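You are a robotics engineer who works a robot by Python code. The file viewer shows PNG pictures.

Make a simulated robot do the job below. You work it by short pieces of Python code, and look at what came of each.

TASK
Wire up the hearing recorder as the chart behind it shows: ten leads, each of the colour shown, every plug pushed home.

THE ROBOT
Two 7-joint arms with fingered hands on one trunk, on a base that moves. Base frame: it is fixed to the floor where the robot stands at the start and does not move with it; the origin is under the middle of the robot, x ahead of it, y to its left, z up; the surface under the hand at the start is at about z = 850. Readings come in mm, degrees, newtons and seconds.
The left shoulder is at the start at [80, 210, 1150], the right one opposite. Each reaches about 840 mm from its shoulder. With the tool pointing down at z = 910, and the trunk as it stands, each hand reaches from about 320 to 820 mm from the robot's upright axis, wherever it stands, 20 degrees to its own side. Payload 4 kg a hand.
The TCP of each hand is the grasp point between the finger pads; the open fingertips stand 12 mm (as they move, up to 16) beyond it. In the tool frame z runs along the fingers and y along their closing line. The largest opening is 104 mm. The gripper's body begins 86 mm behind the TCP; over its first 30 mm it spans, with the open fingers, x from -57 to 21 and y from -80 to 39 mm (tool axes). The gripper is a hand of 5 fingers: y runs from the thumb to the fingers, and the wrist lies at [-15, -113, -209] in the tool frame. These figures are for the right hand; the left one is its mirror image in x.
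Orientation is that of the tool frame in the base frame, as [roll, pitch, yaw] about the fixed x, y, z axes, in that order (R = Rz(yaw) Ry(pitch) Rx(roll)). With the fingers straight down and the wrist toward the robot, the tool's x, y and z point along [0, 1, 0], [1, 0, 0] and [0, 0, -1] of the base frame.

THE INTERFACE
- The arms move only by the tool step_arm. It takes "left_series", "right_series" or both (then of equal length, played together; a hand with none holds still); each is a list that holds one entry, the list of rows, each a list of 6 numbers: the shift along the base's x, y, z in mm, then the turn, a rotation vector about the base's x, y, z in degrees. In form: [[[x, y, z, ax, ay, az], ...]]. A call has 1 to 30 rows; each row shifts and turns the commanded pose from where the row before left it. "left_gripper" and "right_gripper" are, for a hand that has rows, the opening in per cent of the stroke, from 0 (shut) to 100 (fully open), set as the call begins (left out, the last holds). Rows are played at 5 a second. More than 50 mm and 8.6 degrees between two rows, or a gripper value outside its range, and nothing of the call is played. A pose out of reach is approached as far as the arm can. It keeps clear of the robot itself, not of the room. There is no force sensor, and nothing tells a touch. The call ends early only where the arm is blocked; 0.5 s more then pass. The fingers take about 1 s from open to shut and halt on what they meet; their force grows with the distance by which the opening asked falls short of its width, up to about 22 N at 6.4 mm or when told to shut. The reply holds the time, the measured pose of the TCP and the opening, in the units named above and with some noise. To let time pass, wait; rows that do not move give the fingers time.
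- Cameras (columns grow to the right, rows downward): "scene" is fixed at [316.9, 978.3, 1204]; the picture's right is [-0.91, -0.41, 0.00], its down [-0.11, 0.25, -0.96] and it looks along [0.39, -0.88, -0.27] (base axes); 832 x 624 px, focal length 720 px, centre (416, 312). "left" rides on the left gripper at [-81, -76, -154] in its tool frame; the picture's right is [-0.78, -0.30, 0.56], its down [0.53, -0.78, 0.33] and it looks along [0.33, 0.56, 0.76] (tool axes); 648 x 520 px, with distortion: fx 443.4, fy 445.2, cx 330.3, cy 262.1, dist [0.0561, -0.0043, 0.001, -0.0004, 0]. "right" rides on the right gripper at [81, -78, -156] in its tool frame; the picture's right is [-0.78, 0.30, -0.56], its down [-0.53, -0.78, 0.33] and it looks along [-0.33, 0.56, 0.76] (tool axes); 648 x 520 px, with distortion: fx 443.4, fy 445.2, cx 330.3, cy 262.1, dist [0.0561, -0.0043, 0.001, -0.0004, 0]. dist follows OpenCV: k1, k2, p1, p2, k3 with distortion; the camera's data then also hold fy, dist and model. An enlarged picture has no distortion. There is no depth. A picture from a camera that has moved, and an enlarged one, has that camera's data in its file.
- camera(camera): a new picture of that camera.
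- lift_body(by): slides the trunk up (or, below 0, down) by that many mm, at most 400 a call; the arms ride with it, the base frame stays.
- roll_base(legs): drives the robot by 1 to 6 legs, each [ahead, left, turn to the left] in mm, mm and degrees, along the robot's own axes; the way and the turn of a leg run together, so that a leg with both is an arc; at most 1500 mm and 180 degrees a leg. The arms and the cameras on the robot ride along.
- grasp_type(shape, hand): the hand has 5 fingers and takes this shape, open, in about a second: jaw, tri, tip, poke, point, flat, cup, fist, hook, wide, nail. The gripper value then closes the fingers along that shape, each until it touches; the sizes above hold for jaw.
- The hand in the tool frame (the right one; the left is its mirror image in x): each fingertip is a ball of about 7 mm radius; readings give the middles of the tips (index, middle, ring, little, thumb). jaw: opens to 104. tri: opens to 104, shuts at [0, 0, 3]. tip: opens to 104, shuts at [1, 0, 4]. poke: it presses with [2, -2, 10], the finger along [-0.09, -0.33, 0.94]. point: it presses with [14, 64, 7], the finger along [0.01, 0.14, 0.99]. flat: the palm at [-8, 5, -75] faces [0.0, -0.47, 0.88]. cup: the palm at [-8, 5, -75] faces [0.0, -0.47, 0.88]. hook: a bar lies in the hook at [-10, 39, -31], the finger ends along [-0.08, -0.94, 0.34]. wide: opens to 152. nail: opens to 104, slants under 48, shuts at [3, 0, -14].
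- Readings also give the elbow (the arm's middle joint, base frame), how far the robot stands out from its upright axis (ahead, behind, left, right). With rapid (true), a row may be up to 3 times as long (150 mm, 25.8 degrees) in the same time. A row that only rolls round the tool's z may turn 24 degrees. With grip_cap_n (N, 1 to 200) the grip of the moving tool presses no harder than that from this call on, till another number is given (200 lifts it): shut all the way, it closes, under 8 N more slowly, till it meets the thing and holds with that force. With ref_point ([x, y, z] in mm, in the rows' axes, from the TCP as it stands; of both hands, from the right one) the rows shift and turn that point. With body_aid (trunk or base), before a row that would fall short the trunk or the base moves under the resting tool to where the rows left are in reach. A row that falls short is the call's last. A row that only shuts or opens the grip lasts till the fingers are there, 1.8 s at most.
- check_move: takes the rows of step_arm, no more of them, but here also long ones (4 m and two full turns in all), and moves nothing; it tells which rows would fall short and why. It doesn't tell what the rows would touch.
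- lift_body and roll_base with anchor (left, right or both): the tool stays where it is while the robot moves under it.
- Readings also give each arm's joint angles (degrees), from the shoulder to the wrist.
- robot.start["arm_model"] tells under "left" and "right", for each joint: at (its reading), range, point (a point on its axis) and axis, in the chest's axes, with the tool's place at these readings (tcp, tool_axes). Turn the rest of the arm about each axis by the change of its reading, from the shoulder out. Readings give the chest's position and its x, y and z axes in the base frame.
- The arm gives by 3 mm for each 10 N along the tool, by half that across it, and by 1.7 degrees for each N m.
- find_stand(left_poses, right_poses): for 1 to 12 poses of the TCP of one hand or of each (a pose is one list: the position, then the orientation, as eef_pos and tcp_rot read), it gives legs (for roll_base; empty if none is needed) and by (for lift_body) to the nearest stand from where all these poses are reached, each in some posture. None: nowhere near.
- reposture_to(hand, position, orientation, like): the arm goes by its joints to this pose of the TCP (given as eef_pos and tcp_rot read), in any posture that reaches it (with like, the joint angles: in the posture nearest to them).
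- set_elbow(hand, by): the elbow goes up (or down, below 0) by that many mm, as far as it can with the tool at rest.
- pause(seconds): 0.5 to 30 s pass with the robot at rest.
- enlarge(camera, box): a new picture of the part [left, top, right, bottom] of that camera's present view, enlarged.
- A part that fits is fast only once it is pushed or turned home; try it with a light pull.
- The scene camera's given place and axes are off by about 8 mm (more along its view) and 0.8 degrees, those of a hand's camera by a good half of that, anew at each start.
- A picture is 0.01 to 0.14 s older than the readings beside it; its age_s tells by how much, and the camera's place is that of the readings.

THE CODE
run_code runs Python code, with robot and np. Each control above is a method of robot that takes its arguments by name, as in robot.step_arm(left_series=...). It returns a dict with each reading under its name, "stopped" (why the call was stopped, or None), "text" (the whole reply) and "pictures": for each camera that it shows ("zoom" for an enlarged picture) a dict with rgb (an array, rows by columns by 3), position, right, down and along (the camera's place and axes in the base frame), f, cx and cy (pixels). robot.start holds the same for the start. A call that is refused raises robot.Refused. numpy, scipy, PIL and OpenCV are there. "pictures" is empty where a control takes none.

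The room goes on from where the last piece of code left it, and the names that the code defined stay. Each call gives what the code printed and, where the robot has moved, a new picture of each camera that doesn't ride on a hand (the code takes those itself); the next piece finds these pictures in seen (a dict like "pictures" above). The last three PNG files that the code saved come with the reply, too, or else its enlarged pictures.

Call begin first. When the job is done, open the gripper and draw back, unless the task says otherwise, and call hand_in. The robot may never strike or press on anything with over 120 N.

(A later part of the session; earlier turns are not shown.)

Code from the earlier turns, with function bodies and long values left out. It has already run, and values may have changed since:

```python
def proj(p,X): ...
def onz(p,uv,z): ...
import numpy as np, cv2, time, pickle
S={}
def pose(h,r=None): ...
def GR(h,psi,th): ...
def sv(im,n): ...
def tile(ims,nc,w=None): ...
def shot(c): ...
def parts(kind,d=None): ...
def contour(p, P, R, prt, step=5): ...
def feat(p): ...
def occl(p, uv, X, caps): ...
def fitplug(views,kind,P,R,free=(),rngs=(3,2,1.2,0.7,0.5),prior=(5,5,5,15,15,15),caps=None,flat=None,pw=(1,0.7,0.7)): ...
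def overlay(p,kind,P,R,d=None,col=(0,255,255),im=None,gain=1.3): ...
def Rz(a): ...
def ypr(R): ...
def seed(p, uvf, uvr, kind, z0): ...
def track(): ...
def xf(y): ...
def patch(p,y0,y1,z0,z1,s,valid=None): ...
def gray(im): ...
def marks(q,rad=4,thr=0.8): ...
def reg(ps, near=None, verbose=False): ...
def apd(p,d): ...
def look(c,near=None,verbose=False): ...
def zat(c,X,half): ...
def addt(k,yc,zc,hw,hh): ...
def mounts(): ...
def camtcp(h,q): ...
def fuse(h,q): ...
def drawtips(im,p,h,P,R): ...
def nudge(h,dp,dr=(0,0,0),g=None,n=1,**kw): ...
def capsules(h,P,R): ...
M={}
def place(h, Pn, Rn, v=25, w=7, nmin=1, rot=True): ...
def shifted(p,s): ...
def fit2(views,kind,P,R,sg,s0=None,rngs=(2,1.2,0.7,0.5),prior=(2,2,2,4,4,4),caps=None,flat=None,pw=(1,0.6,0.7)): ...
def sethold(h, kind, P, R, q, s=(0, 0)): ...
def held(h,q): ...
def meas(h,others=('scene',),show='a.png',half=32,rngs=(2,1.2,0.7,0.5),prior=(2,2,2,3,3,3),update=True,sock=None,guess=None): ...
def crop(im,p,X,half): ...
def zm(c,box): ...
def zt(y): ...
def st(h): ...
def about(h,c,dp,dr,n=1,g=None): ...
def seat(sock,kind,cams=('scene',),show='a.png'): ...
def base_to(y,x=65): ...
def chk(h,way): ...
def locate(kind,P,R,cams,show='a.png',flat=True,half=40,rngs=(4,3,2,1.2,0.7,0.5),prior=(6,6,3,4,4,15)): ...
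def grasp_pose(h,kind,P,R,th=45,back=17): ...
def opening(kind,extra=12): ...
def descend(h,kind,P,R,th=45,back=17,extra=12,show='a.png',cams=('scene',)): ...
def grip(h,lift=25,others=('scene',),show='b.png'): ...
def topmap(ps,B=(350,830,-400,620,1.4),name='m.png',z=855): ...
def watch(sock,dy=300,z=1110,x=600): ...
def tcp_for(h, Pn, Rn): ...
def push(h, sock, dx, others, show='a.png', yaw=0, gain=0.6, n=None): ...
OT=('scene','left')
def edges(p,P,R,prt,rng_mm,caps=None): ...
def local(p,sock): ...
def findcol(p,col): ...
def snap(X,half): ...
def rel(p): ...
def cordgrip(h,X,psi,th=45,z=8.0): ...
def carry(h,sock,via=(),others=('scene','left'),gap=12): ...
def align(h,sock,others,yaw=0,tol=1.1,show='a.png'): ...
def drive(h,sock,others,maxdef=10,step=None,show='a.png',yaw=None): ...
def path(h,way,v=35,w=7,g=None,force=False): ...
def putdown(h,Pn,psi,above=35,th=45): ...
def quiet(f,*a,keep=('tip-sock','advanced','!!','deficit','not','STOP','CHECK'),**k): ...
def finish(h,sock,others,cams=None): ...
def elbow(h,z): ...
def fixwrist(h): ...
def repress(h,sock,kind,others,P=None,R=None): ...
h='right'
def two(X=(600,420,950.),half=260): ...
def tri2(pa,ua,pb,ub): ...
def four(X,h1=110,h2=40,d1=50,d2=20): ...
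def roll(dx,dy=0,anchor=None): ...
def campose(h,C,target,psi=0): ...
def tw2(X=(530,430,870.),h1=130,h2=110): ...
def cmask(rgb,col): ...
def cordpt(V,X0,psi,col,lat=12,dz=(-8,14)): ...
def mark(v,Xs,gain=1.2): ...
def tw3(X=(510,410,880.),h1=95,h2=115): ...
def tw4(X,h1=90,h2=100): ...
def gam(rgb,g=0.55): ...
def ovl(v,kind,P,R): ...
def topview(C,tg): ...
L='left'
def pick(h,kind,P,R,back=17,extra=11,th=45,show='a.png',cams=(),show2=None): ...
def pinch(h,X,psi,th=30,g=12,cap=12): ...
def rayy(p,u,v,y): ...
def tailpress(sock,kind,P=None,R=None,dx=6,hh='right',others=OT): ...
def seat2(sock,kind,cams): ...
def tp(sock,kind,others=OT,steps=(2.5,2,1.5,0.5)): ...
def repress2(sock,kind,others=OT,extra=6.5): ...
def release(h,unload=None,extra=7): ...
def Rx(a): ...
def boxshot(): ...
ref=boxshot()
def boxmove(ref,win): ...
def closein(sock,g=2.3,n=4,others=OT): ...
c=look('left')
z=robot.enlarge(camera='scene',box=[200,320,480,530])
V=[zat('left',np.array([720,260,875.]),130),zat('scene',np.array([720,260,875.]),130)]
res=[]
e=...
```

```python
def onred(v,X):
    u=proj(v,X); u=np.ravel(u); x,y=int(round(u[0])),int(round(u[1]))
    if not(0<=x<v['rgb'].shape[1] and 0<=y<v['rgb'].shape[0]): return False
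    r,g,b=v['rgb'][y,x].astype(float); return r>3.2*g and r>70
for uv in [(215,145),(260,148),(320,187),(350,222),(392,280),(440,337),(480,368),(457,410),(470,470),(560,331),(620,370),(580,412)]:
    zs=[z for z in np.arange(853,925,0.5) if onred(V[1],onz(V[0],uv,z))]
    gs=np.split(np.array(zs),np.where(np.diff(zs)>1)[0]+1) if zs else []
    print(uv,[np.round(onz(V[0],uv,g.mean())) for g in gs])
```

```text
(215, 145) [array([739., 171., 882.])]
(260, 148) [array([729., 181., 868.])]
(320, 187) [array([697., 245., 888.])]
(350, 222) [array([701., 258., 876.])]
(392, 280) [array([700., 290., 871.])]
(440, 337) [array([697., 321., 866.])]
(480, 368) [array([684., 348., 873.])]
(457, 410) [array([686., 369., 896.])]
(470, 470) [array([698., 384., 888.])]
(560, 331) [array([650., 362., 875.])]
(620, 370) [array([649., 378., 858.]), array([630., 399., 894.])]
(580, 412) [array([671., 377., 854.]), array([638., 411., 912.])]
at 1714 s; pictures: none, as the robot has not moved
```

```python
path(L,[([560,520,1150],GR(L,0,25))])
base_to(-110,20)
path(L,[([500,120,1130],GR(L,0,25))])
path(h,[([595,-305,965],GR(h,-35,45))],g=25)
P,R=locate('jack',np.array([633,-337,860.]),Rz(-38),('scene','right','left'),show='a.png',prior=(8,8,3,6,6,20),rngs=(8,6,4,3,2,1.2,0.7,0.5))[:2]
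print(S['right_elbow']); sv(gam(look('right')['rgb'],0.8),'b.png')
```

```text
left at [ 561.9  519.3 1151.4] err [ 1.9 -0.7  1.4] [ 0.   0.2 -0.3] elbow [256.8, 765.3, 1208.8] q [ 64.  95. -62.  88. -62.  81. 111.]
base [24.3, -112.0, -0.2] None
left at [ 499.7  120.  1129.2] err [-0.3  0.  -0.8] [-0.   0.2  0.1] elbow [197.6, 381.8, 1193.9] q [ 68.  93. -63.  96. -63.  78. 114.]
right at [ 593.8 -306.1  967.4] err [-1.2 -1.1  2.4] [-0.  -0.   0.1] elbow [258.5, -576.8, 1146.2] q [ 55.  81. -98. 108.  31. -50.   4.]
plug [ 629.3  -335.98  858.97] [-45.57   9.21  -0.37] [(92, 117), (99, 101), (88, 99)] sh [-0.41 -0.28 -0.87  0.17  0.24 -0.03] above table 0.11
[258.5, -576.8, 1146.2]
at 1720 s; pictures: scene, a.png, b.png
```

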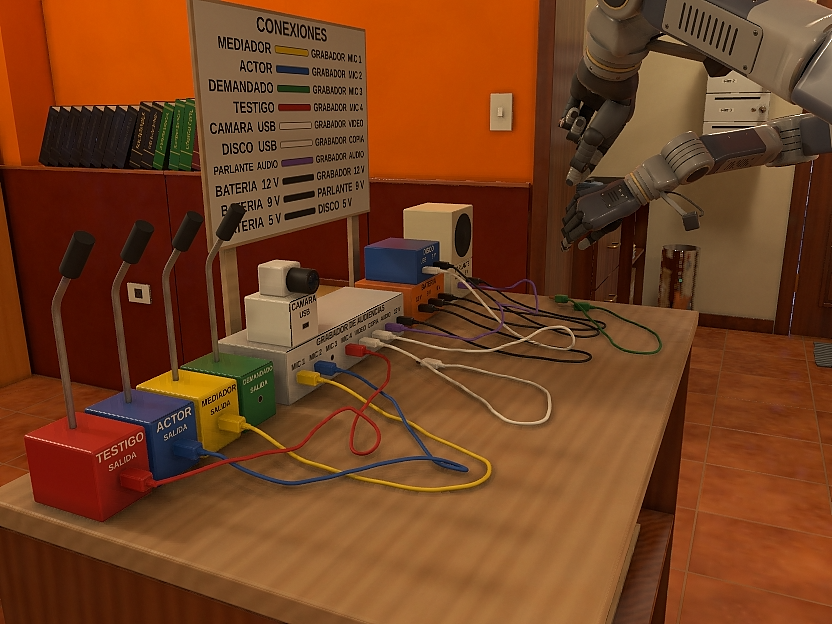

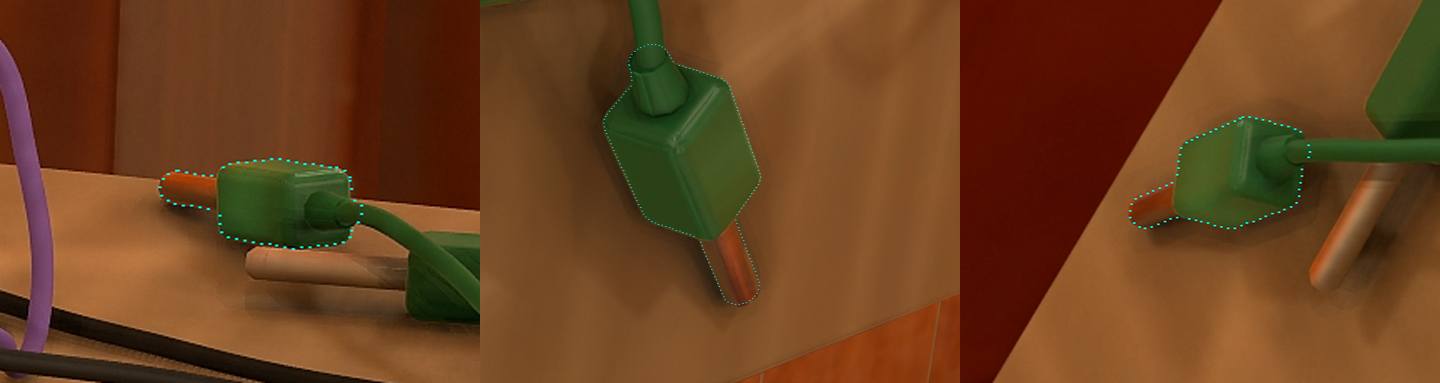

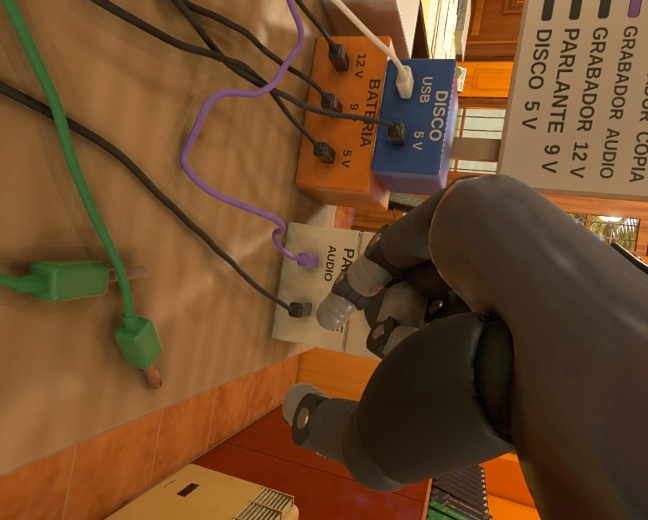

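```python
quiet(pick,h,'jack',P,R,show=None,back=16,extra=9)
path(h,[([560,-280,950],GR(h,-35,45)),([490,-200,1020],GR(h,-25,45))],v=15)
z=robot.enlarge(camera='scene',box=[500,220,740,400]); sv(gam(z['pictures']['zoom']['rgb'],0.75),'a.png')
sv(gam(look('left')['rgb'],0.8),'b.png')
```

```text
ypr [-48.85   4.93  -1.57] [(37, 37)] w 9.0
right at [ 489.2 -202.5 1020.7] err [-0.8 -2.5  0.7] [-0.13  0.06  0.06] elbow [298.1, -546.2, 1162.2] q [ 45.  84. -91. 128.  34. -69.  11.]
at 1730 s; pictures: scene, a.png, b.png
```

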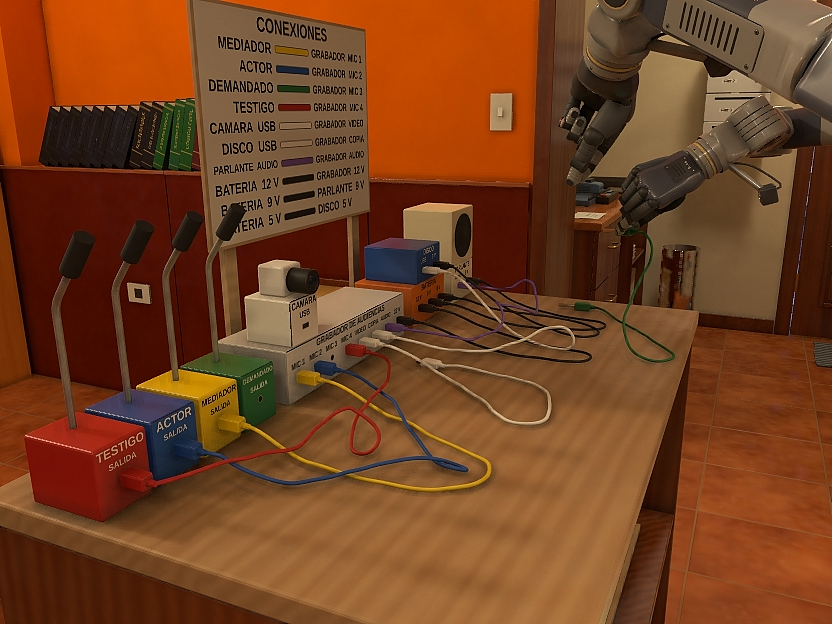

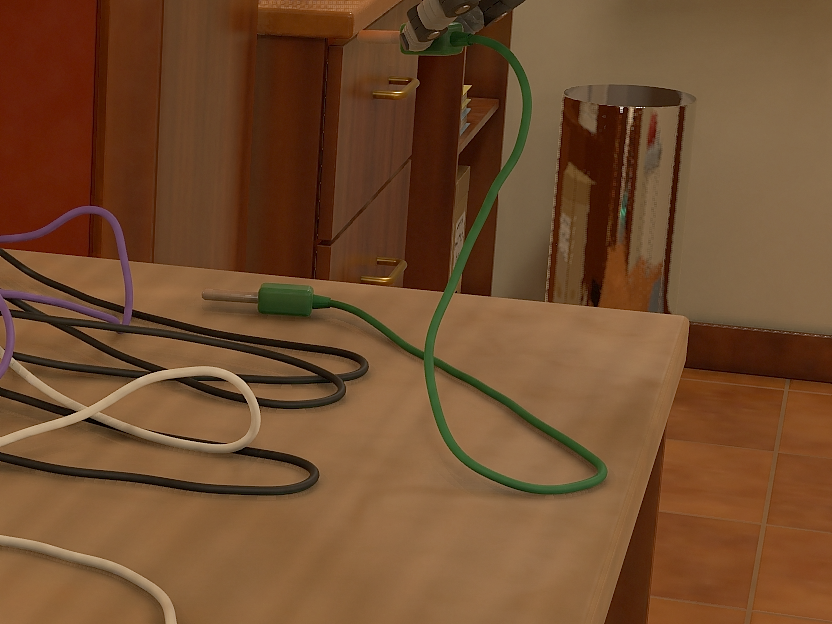

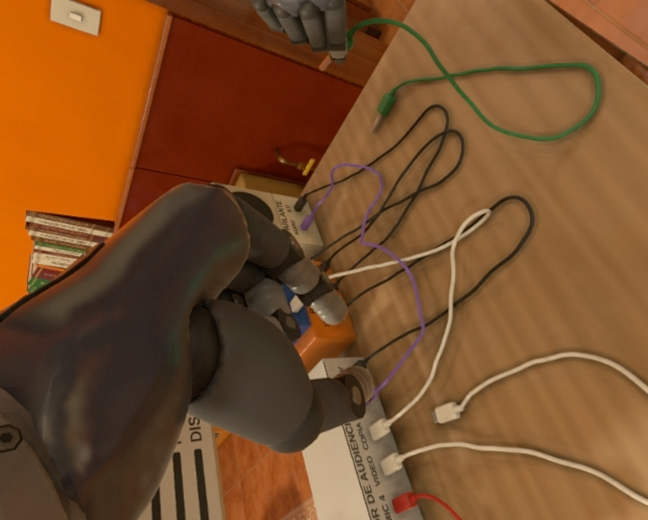

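```python
path(L,[([520,240,1150],GR(L,0,25))])
path(h,[([500,-170,1040],GR(h,0,45))],v=18)
base_to(120,10)
way=[([470,130,980],GR(h,35,45)),([455,180,915],GR(h,55,45))]
print(chk(h,way)); path(h,way,v=15,w=5)
z=robot.enlarge(camera='scene',box=[460,260,740,470]); sv(gam(z['pictures']['zoom']['rgb'],0.75),'a.png')
```

```text
left at [ 519.2  236.8 1150.1] err [-0.8 -3.2  0.1] [ 0.  -0.1  0.1] elbow [182.6, 386.9, 1200.3] q [ 72.  93. -61.  76. -59.  91.  95.]
right at [ 501.4 -167.4 1039.6] err [ 1.4  2.6 -0.4] [ 0.28 -0.1   0.28] elbow [272.2, -572.0, 1211.9] q [ 52.  92. -91. 121.  61. -38. -22.]
base [11.2, 120.5, -0.2] None
True
right at [455.6 178.3 916.1] err [ 0.6 -1.7  1.1] [-0.12  0.35 -0.29] elbow [308.4, -255.7, 1078.3] q [  33.   68.  -91.   87.  116.  -54. -122.]
at 1739 s; pictures: scene, a.png
```

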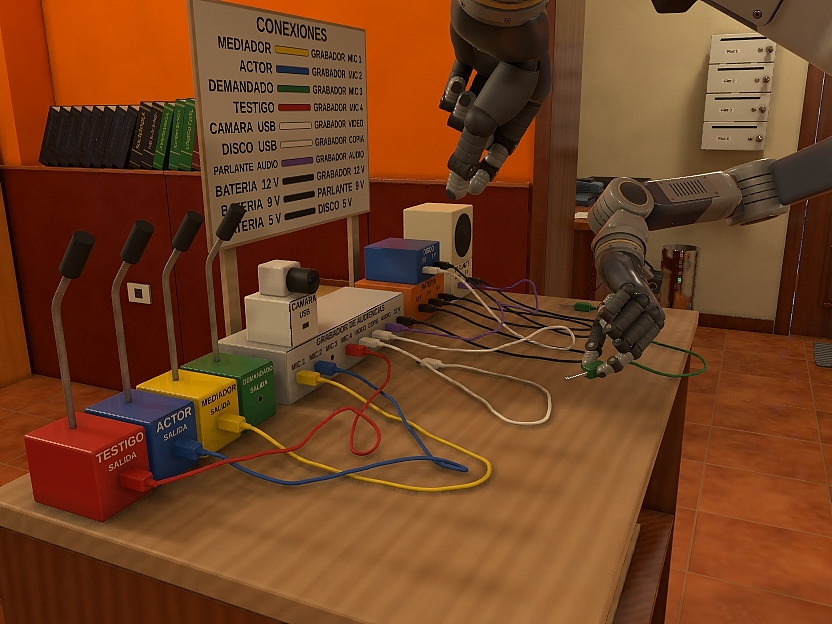

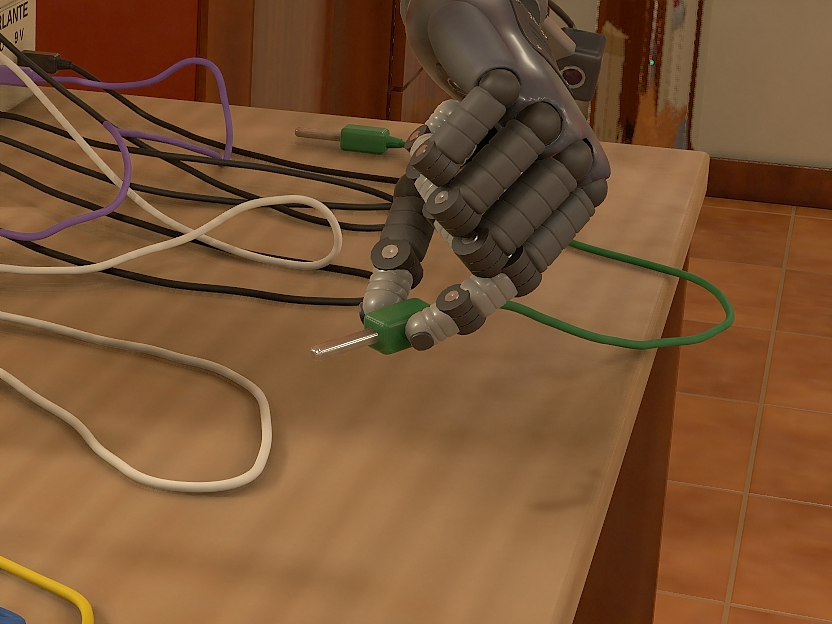

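```python
path(h,[([455,245,905],GR(h,50,45))],v=12)
PG,RG=quiet(putdown,h,[468,268],50)
path(h,[([480,150,1050],GR(h,10,45))])
z=robot.enlarge(camera='scene',box=[460,260,740,470]); sv(gam(z['pictures']['zoom']['rgb'],0.75),'a.png')
```

```text
right at [453.9 244.8 902.9] err [-1.1 -0.2 -2.1] [ 0.4  -0.15  0.34] elbow [337.4, -211.7, 1080.7] q [  22.   68.  -93.   85.  110.  -42. -113.]
ypr [49.06  5.02 -1.94] [(46, 47)] w 9.5
right at [ 481.5  150.3 1050.4] err [1.5 0.3 0.4] [0.14 0.02 0.14] elbow [311.7, -281.5, 1252.5] q [ 36. 102. -93. 114.  69. -32. -21.]
at 1747 s; pictures: scene, a.png
```

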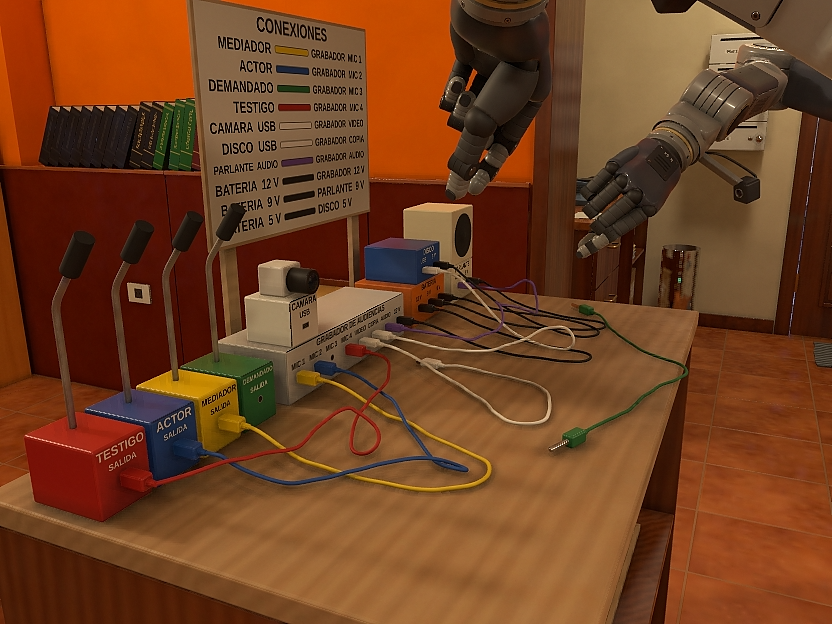

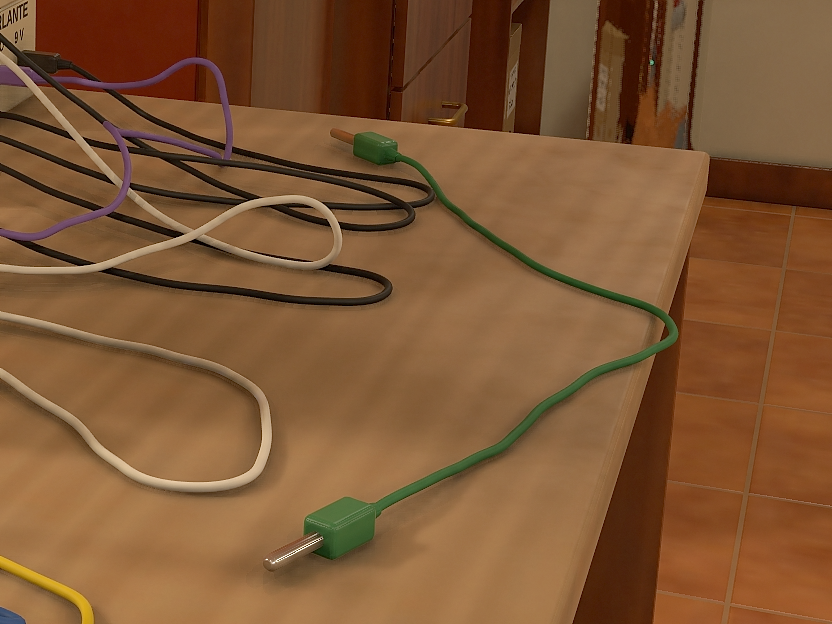

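```python
base_to(-20,20)
path(L,[([520,200,1130],GR(L,0,25))])
path(h,[([540,-245,965],GR(h,-35,45))],g=25)
look('scene'); X=onz(look('scene'),(579,308),859); print(X)
P,R=locate('jack',X,Rz(-38),('scene','right','left'),show='a.png',prior=(10,10,3,6,6,20),rngs=(10,8,6,4,3,2,1.2,0.7,0.5))[:2]
print(S['right_elbow']); topmap([look('right')],B=(480,680,-380,-160,3),z=859)
```

```text
base [18.5, -15.1, -0.3] None
left at [ 519.9  197.3 1129.8] err [-0.1 -2.7 -0.2] [ 0.18 -0.   -0.12] elbow [217.4, 467.3, 1197.3] q [ 63.  94. -64.  92. -64.  77. 115.]
right at [ 538.7 -242.9  965.8] err [-1.3  2.1  0.8] [0.06 0.08 0.2 ] elbow [195.3, -508.5, 1151.3] q [  67.   81. -102.  118.   29.  -47.    3.]
[ 575.42 -280.17  859.  ]
plug [ 571.6  -283.92  858.54] [-41.78   0.53  -0.01] [(97, 113), (70, 89), (121, 124)] sh [-0.62 -0.63 -0.89 -0.46  0.81  0.13] above table -0.25
[195.3, -508.5, 1151.3]
at 1753 s; pictures: scene, a.png, m.png
```

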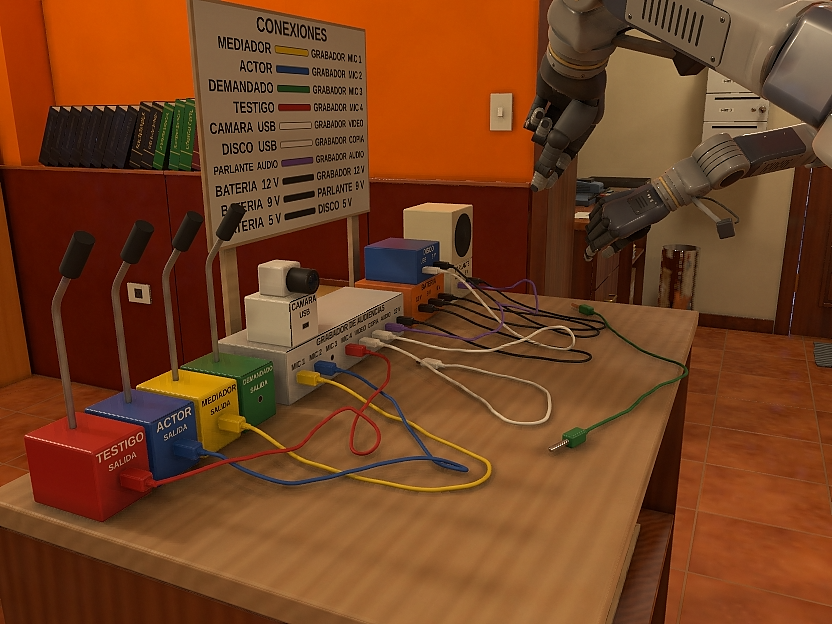

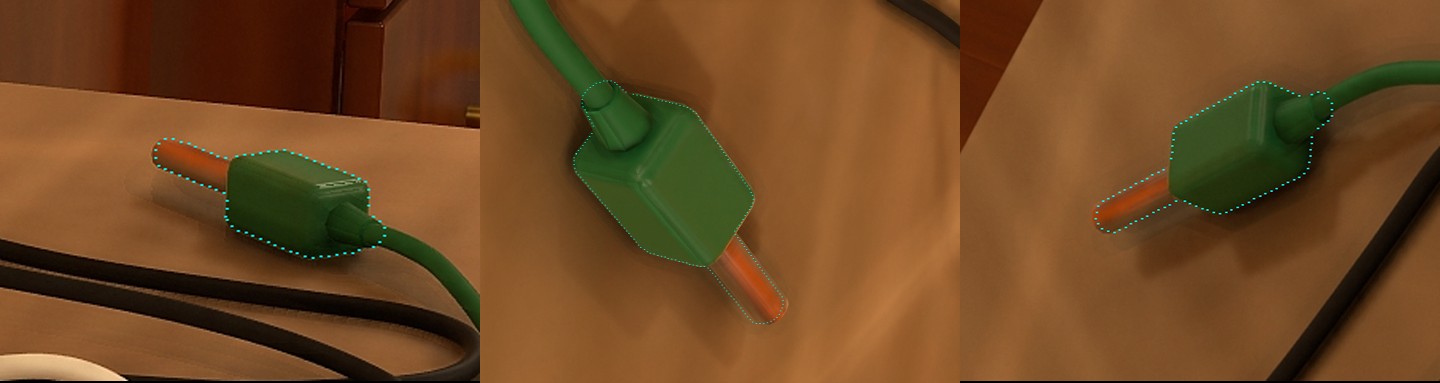

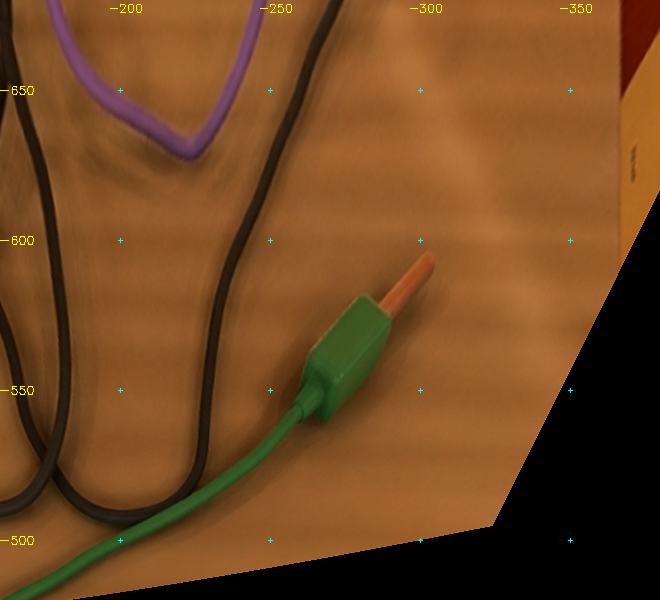

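```python
quiet(pick,h,'jack',P,R,show=None,back=17,extra=10)
path(L,[([540,290,1130],GR(L,0,25))])
path(h,[([530,-220,980],GR(h,-25,45)),([530,-130,1130],GR(h,0,45))],v=18)
base_to(190,58)
watch('MIC3')
quiet(meas,h,(),show=None,prior=(3,3,3,6,6,6),rngs=(3,2,1.2,0.7,0.5))
print(pose(h)[0])
```

```text
ypr [-42.22  -0.15  -2.16] [(31, 31)] w 12.4
left at [ 538.3  293.2 1128.9] err [-1.7  3.2 -1.1] [-0.18 -0.1  -0.18] elbow [201.5, 477.9, 1184.7] q [ 66.  90. -62.  78. -64.  87.  99.]
right at [ 530.9 -130.3 1129.6] err [ 0.9 -0.3 -0.4] [-0.07  0.2  -0.37] elbow [230.1, -493.5, 1233.0] q [ 59. 100. -73. 110.  97. -47. -49.]
base [56.6, 186.2, -0.3] None
left at [ 599.3  492.7 1110.9] err [-0.7  -2.01  0.9 ] [ 0.09  0.1  -0.06] elbow [257.4, 672.0, 1178.2] q [ 63.  91. -64.  74. -64.  85.  97.]
ypr [-4.94 -2.81 -5.73] [(32, 34)] w 12.4
[ 570.1   72.2 1128.9]
at 1767 s; pictures: scene, 3802_zoom.png, 3811_zoom.png
```

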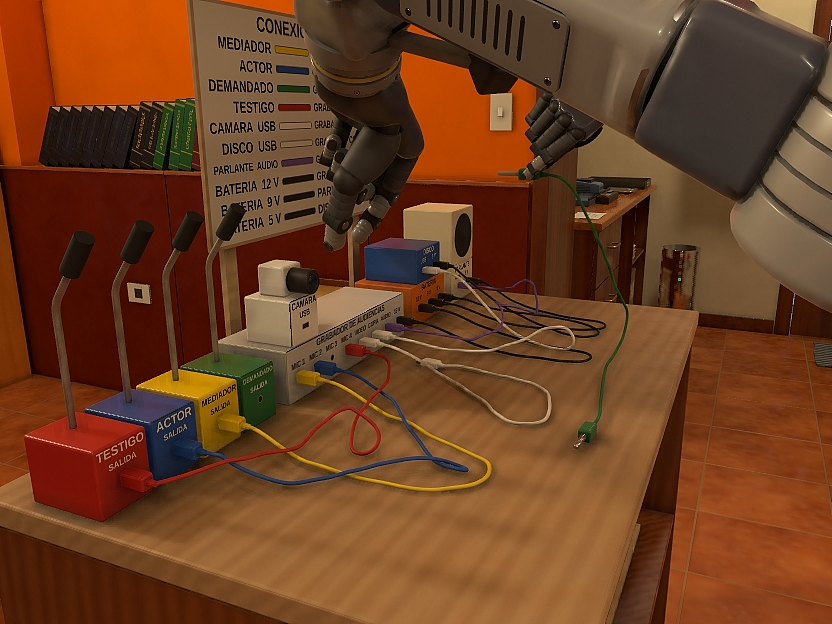

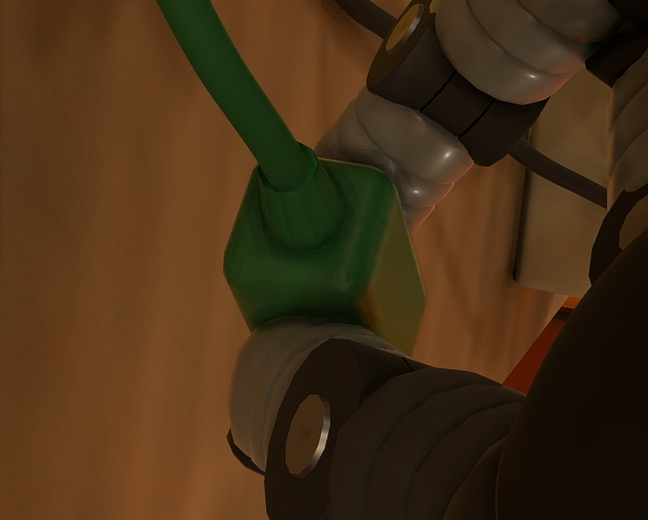

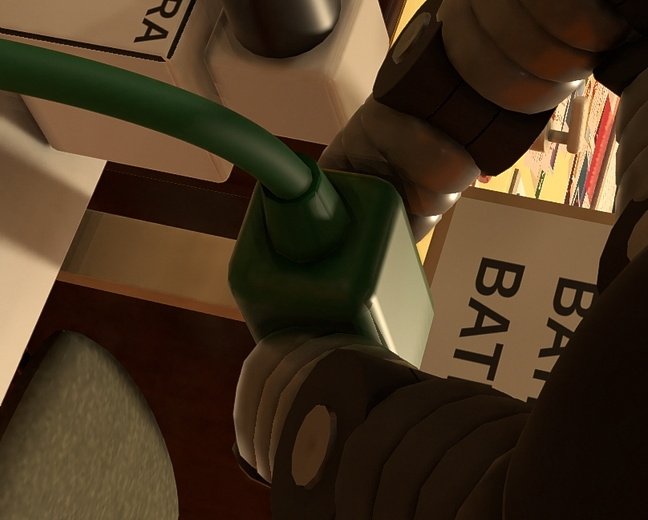

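```python
carry(h,'MIC3',via=[([660,185,1020],None)])
e=quiet(align,h,'MIC3',OT,yaw=2,show='m.png'); print(e, S['right_tcp_rot'])
closein('MIC3')
```

```text
right at [749.9 197.7 883.7] err [-0.02  0.14  0.15] [-0.24  0.04 -0.  ] elbow [394.3, -126.3, 1064.9] q [ 18.  68. -82.  53. 102. -31. -94.]
ypr [-0.63 -2.35 -1.54] [(27, 28), (21, 31), (21, 29)] w 12.4 tip-sock [-12.17   0.14   1.7 ] front-sock [-41.65   0.46   0.49]
ypr [3.55 2.2  2.33] [(37, 38), (24, 32), (20, 28)] w 12.4 tip-sock [-0.62  2.84 -2.8 ] front-sock [-30.04   1.01  -1.66]
ypr [3.24 0.98 0.75] [(35, 37), (25, 37), (15, 22)] w 12.4 tip-sock [-3.12  0.2  -1.1 ] front-sock [-32.57  -1.46  -0.59]
ypr [5.17 2.22 2.26] [(36, 37), (68, 96), (52, 79)] w 12.4 tip-sock [-2.67  4.26 -2.23] front-sock [-32.02   1.6   -1.09]
ypr [ 1.63  0.16 -0.2 ] [(35, 41), (92, 101), (63, 75)] w 12.4 tip-sock [-1.84  0.44  0.  ] front-sock [-31.33  -0.4    0.08]
[-1.84  0.44  0.  ] [177.1, 45.5, 179.7]
at 1773 s; pictures: scene, m.png
```

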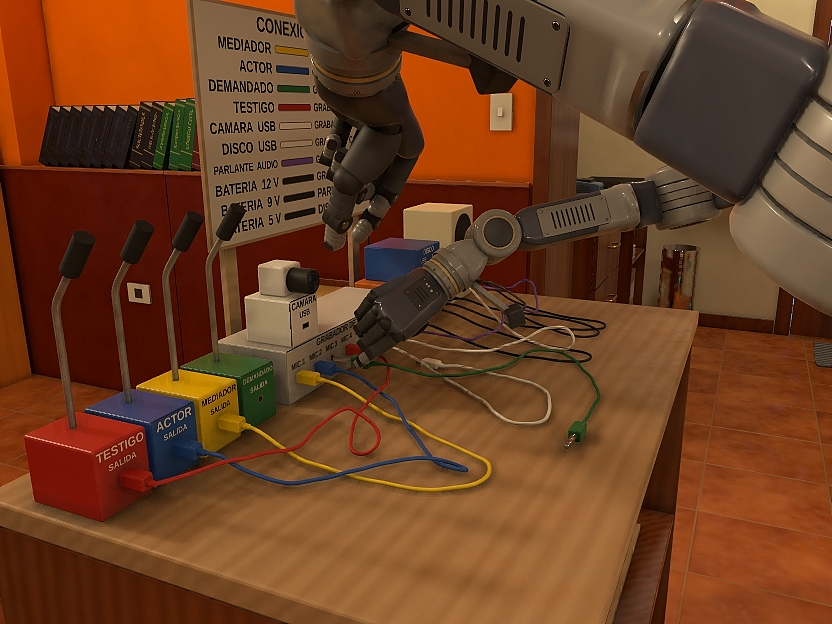

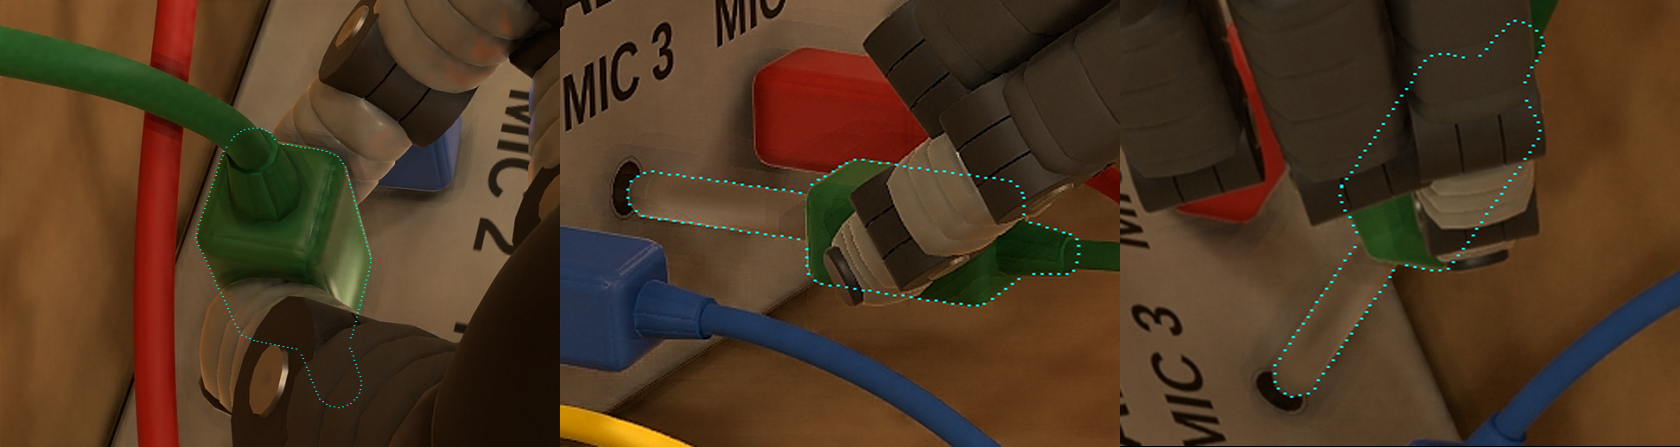

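```python
g=finish(h,'MIC3',OT,cams=OT+('right',)); print(g)
seat('MIC2','jack',OT+('right',),show=None); seat('MIC4','jack',OT+('right',),show='m.png');
```

```text
ypr [ 3.73 -0.1  -1.04] [(37, 39), (74, 93), (57, 70)] w 12.3 tip-sock [4.47 0.18 0.25] front-sock [-24.97  -1.73   0.2 ] advanced 6.4 of 7.0, deficit 0.6
ypr [ 2.51 -0.63 -1.03] [(35, 36), (40, 79), (48, 58)] w 12.3 tip-sock [10.19  0.34  0.33] front-sock [-19.28  -0.96   0.  ] advanced 5.7 of 7.0, deficit 2.0
ypr [ 0.4  -0.09  0.11] [(35, 35), (38, 54), (44, 45)] w 12.4 tip-sock [16.8  -0.34 -0.19] front-sock [-12.7   -0.55  -0.24] advanced 6.6 of 7.0, deficit 2.4
ypr [ 0.07 -0.43  3.38] [(42, 43), (48, 54), (34, 38)] w 12.5 tip-sock [19.18  0.17  0.15] front-sock [-10.32   0.13  -0.07] advanced 2.4 of 7.0, deficit 7.0
ypr [ 1.08 -0.03  2.35] [(41, 43), (34, 41), (18, 23)] w 12.5 tip-sock [23.59  0.45 -0.15] front-sock [-5.91 -0.1  -0.16] advanced 4.4 of 3.0, deficit 5.6
ypr [ 0.74 -0.51  0.64] [(39, 39), (34, 44), (15, 18)] w 12.5 tip-sock [29.5  -0.11  0.06] front-sock [ 0.   -0.49 -0.2 ] advanced 5.9 of 7.0, deficit 6.7
ypr [0.63 0.06 1.01] [(40, 43), (40, 49), (16, 20)] w 12.6 tip-sock [29.59  0.13 -0.19] front-sock [ 0.09 -0.2  -0.16] advanced 0.1 of 2.0, deficit 8.6
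MIC3 front-sock [-0.35 -0.15  0.16] [-0.3   0.59 -0.8 ] [(85, 96), (83, 89), (58, 63)] [(6, [-0.46, 0.19]), (4, [-0.23, -0.03]), (1, [-0.04, 0.01])]
[-0.35 -0.15  0.16]
MIC2 front-sock [-0.44 -0.06  0.17] [-0.03  0.23 -4.27] [(74, 82), (75, 81), (61, 61)] [(6, [-0.39, 0.18]), (6, [-0.2, -0.05]), (2, [-0.06, 0.02])]
MIC4 front-sock [-0.42 -0.26  0.09] [-0.65  0.26  0.85] [(102, 103), (93, 106), (60, 61)] [(5, [-0.5, 0.2]), (2, [-0.19, 0.02]), (1, [0.03, -0.07])]
at 1784 s; pictures: scene, b.png, a.png, m.png
```

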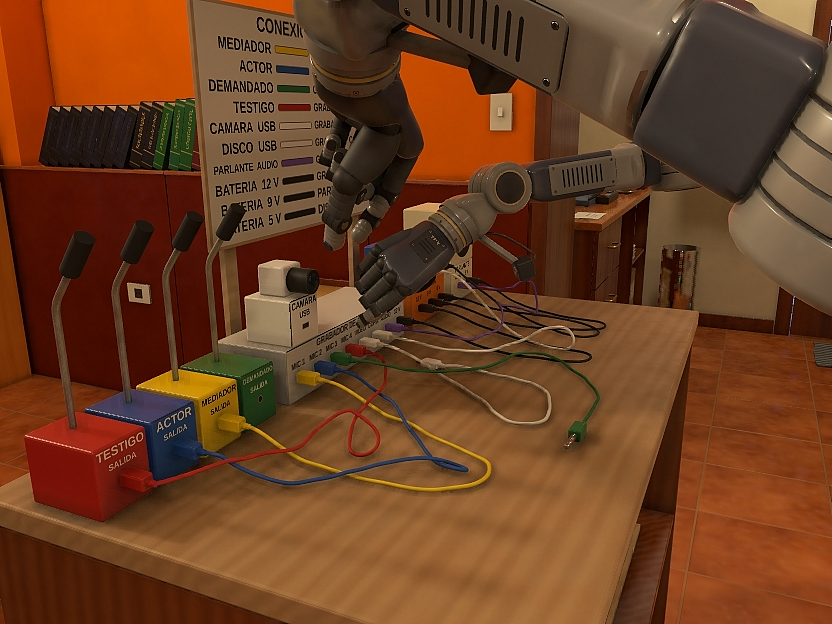

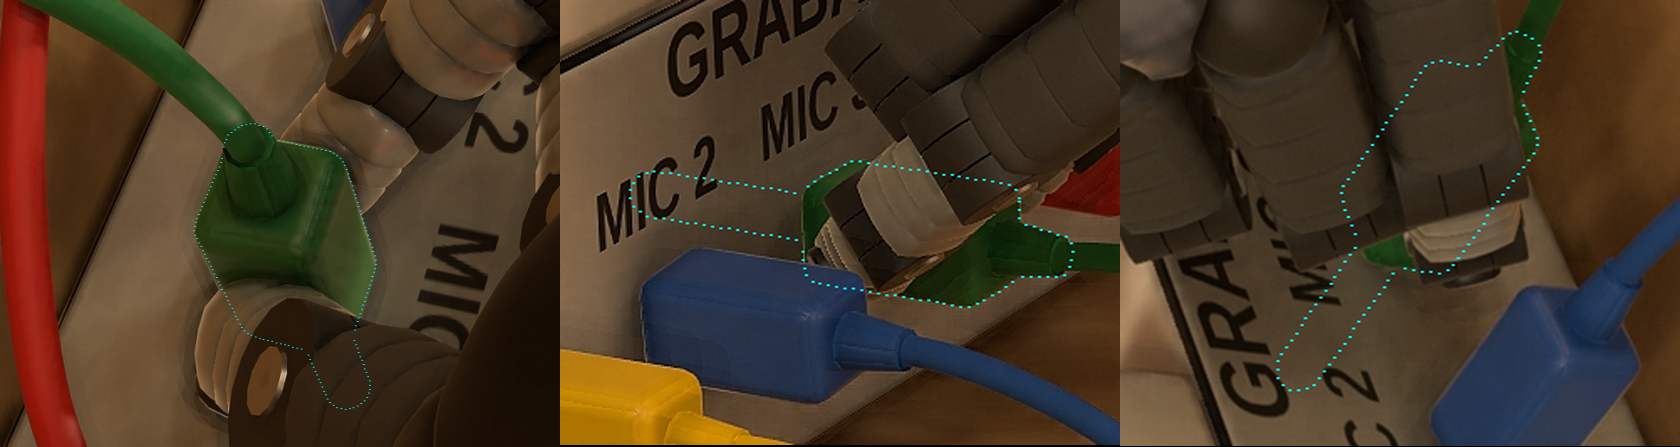

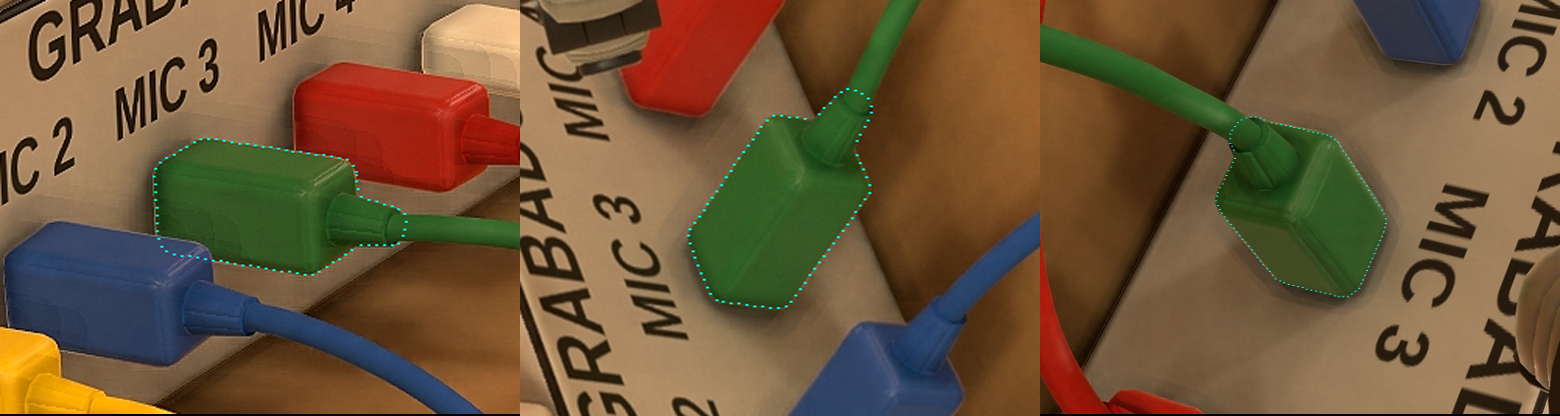

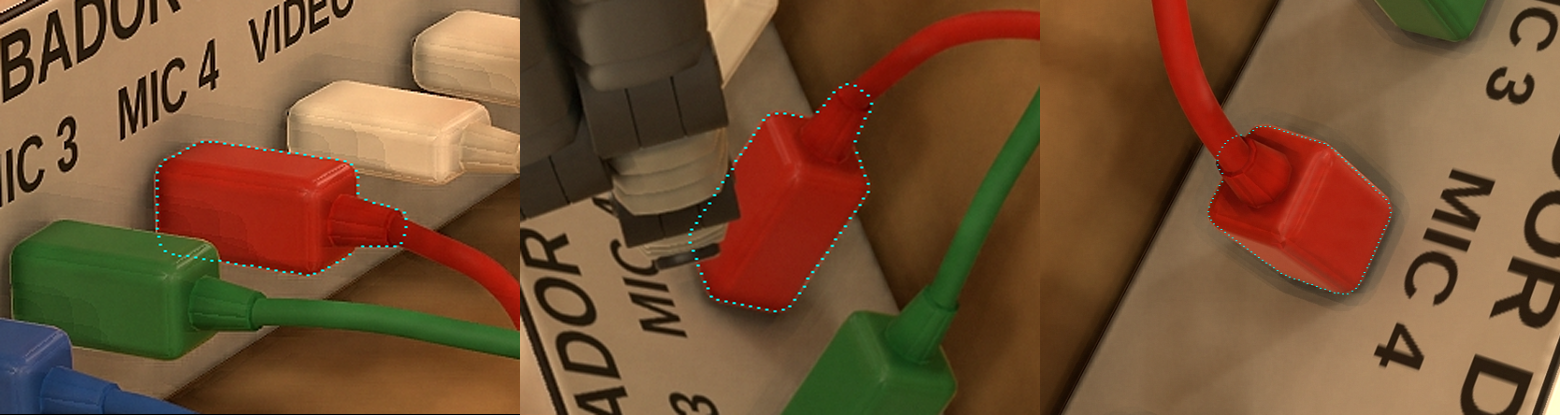

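```python
path(h,[([620,120,1050],GR(h,10,45))])
path(L,[([570,500,1130],GR(L,0,25))])
base_to(300,20)
X=onz(look('scene'),(574,437),859); print(X)
P,R=locate('jack',X,Rz(78),('scene',),show='a.png',prior=(10,10,2,8,4,20),rngs=(10,8,6,4,3,2,1.2,0.7,0.5))[:2]
T,G=grasp_pose(h,'jack',P,R,45,17)
way=[([500,200,1020],GR(h,40,45)),(T+[-10,-30,110],G)]
print(chk(h,way+[(T,G)])); path(h,way,g=25)
P,R=locate('jack',P,R,('scene','right'),show='a.png')[:2]
print(S['right_elbow'])
```

```text
right at [ 617.4  119.8 1050.4] err [-2.6 -0.2  0.4] [-0.23  0.06 -0.21] elbow [324.8, -257.3, 1181.5] q [ 47.  89. -84.  98.  97. -41. -68.]
left at [ 568.5  500.3 1130.7] err [-1.5  0.3  0.7] [ 0.09 -0.3  -0.16] elbow [233.6, 680.0, 1184.5] q [ 68.  92. -62.  79. -62.  87.  99.]
base [18.9, 298.3, 0.1] None
[460.47 258.95 859.  ]
plug [462.1  253.98 858.2 ] [86.89 -0.14  1.23] [(102, 108)] sh [-0.01 -0.04] above table 0.17
True
right at [448.8 203.2 970.7] err [ 0.04 -1.52  0.14] [-0.   -0.07  0.24] elbow [306.2, -115.2, 1100.5] q [  40.   74.  -80.   74.  127. -103. -152.]
plug [461.99 254.76 858.53] [86.87 -0.22 -0.31] [(78, 83), (117, 119)] sh [ 0.02 -0.09  0.61  0.1 ] above table 0.5
[306.2, -115.2, 1100.5]
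at 1791 s; pictures: scene, a.png
```

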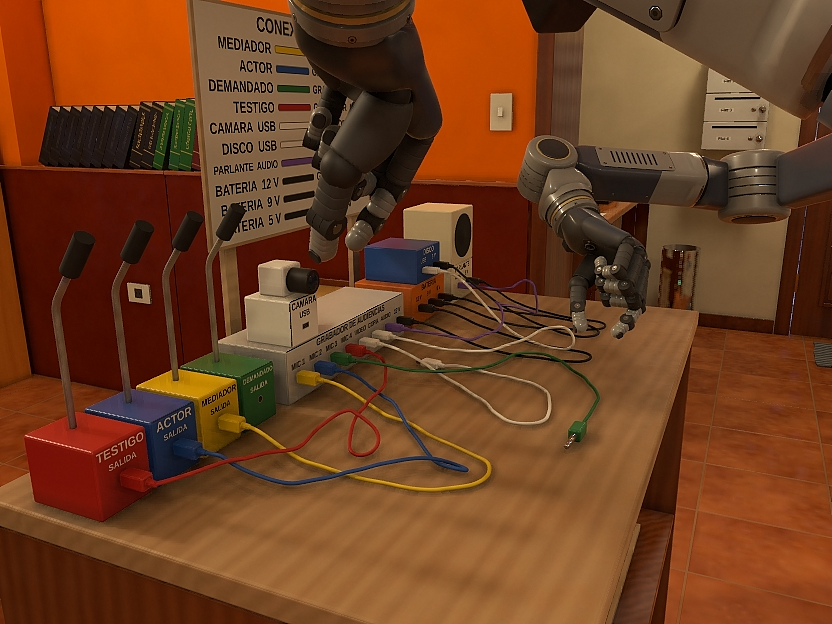

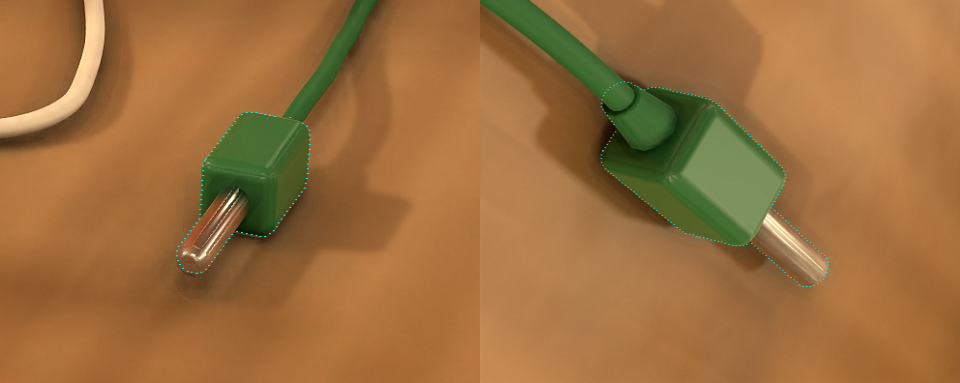

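```python
quiet(pick,h,'jack',P,R,show=None,back=17,extra=10)
path(L,[([570,655,1130],GR(L,0,25))])
way=[([480,290,990],GR(h,50,45)),([520,380,1060],GR(h,10,45))]
print(chk(h,way)); path(h,way,v=18,w=5)
base_to(300,60)
quiet(meas,h,(),show=None,prior=(3,3,3,6,6,6),rngs=(3,2,1.2,0.7,0.5))
carry(h,'DEM',via=[([650,365,990],None)])
e=quiet(align,h,'DEM',OT,yaw=2,show='m.png'); print(e, S['right_tcp_rot'])
closein('DEM')
```

```text
ypr [86.52  0.46 -0.84] [(40, 44)] w 7.5
left at [ 571.1  657.  1129.9] err [ 1.1  2.  -0.1] [-0.09 -0.    0.16] elbow [220.8, 781.9, 1197.0] q [ 62.  93. -63.  62. -62.  91.  89.]
True
right at [ 520.8  380.5 1061.3] err [0.8 0.5 1.3] [-0.28 -0.05  0.12] elbow [363.5, -53.0, 1212.6] q [ 25.  96. -87. 103.  69. -42. -25.]
base [58.2, 302.2, -0.2] None
ypr [11.13 -0.56 -2.41] [(38, 43)] w 7.5
right at [750.6 359.9 880.5] err [ 1.8  -0.02  0.38] [-0.25 -0.06  0.29] elbow [424.0, 18.4, 1114.5] q [ 10.  76. -99.  55.  86. -18. -60.]
ypr [-1.02  2.21  0.49] [(40, 40), (23, 26), (18, 26)] w 6.9 tip-sock [-11.91   0.89  -4.21] front-sock [-41.39   1.41  -3.07]
ypr [ 2.18 -0.03  2.32] [(44, 45), (16, 22), (14, 19)] w 6.9 tip-sock [-4.05 -0.3   0.11] front-sock [-33.53  -1.42   0.09]
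[-4.05 -0.3   0.11] [177.4, 46.7, -179.9]
ypr [ 3.19 -0.11  2.91] [(37, 38), (21, 30), (11, 21)] w 6.9 tip-sock [-3.4   0.09  0.94] front-sock [-32.85  -1.55   0.88]
ypr [ 4.38 -1.31  0.82] [(45, 45), (31, 46), (13, 26)] w 6.9 tip-sock [-0.51  2.38 -0.31] front-sock [-29.91   0.13  -0.98]
ypr [ 2.8  -0.2   1.88] [(38, 40), (23, 28), (14, 24)] w 6.9 tip-sock [-3.46 -3.38 -0.32] front-sock [-32.92  -4.82  -0.42]
ypr [ 5.12 -0.09  0.51] [(44, 45), (25, 35), (14, 18)] w 7.5 tip-sock [-1.43  1.55 -1.22] front-sock [-30.81  -1.08  -1.27]
at 1811 s; pictures: scene, m.png
```

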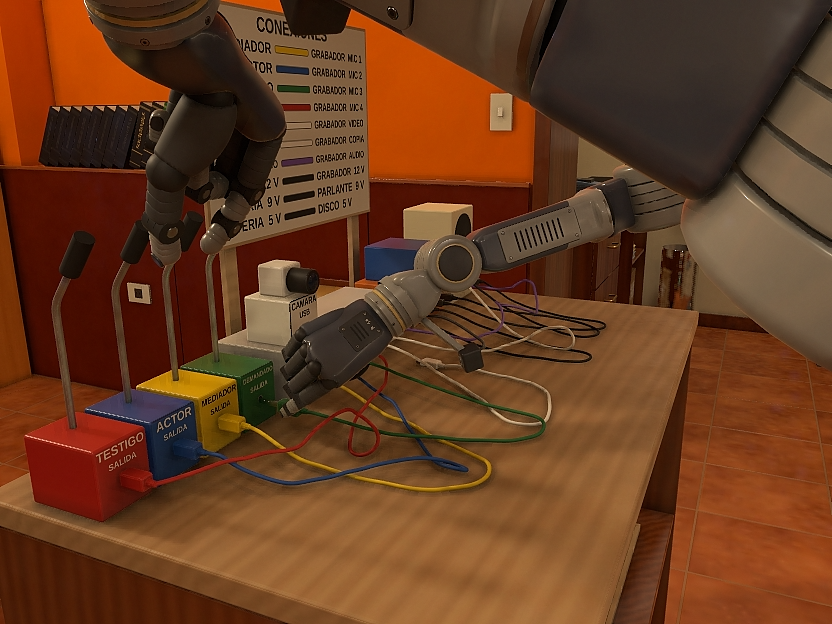

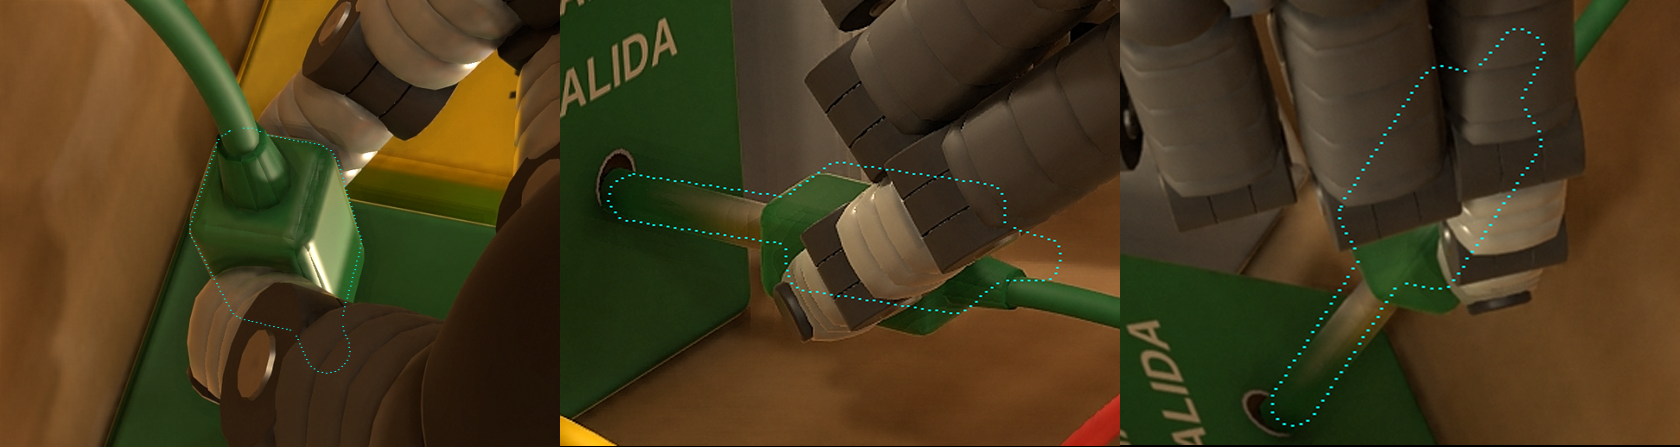

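```python
nudge(h,[-8,0,0],n=2)
best=None
Pg=M['P']+[-8,0,0]
meas(h,OT,sock='DEM',show='m.png',prior=(5,5,5,8,8,8),rngs=(6,4,3,2,1.2,0.7,0.5),half=38,guess=(Pg+[1,5,0],Rz(-2)))
```

```text
plug [770.85 357.5  878.92] ypr [-0.59  0.64 -2.72] [(12, 15), (53, 85), (57, 65)] moved [ 1.14 -2.52 -1.09] [-2.71  0.71  1.43] sh [-0.14 -0.71  0.01 -0.03  0.12  0.02] reg 3 w 7.5
   tip-sock [-7.17  1.09 -2.69] front-sock [-36.67   1.4   -2.36] [(4, [-0.4, 0.22]), (3, [-0.16, -0.09])]
at 1812 s; pictures: scene, m.png
```

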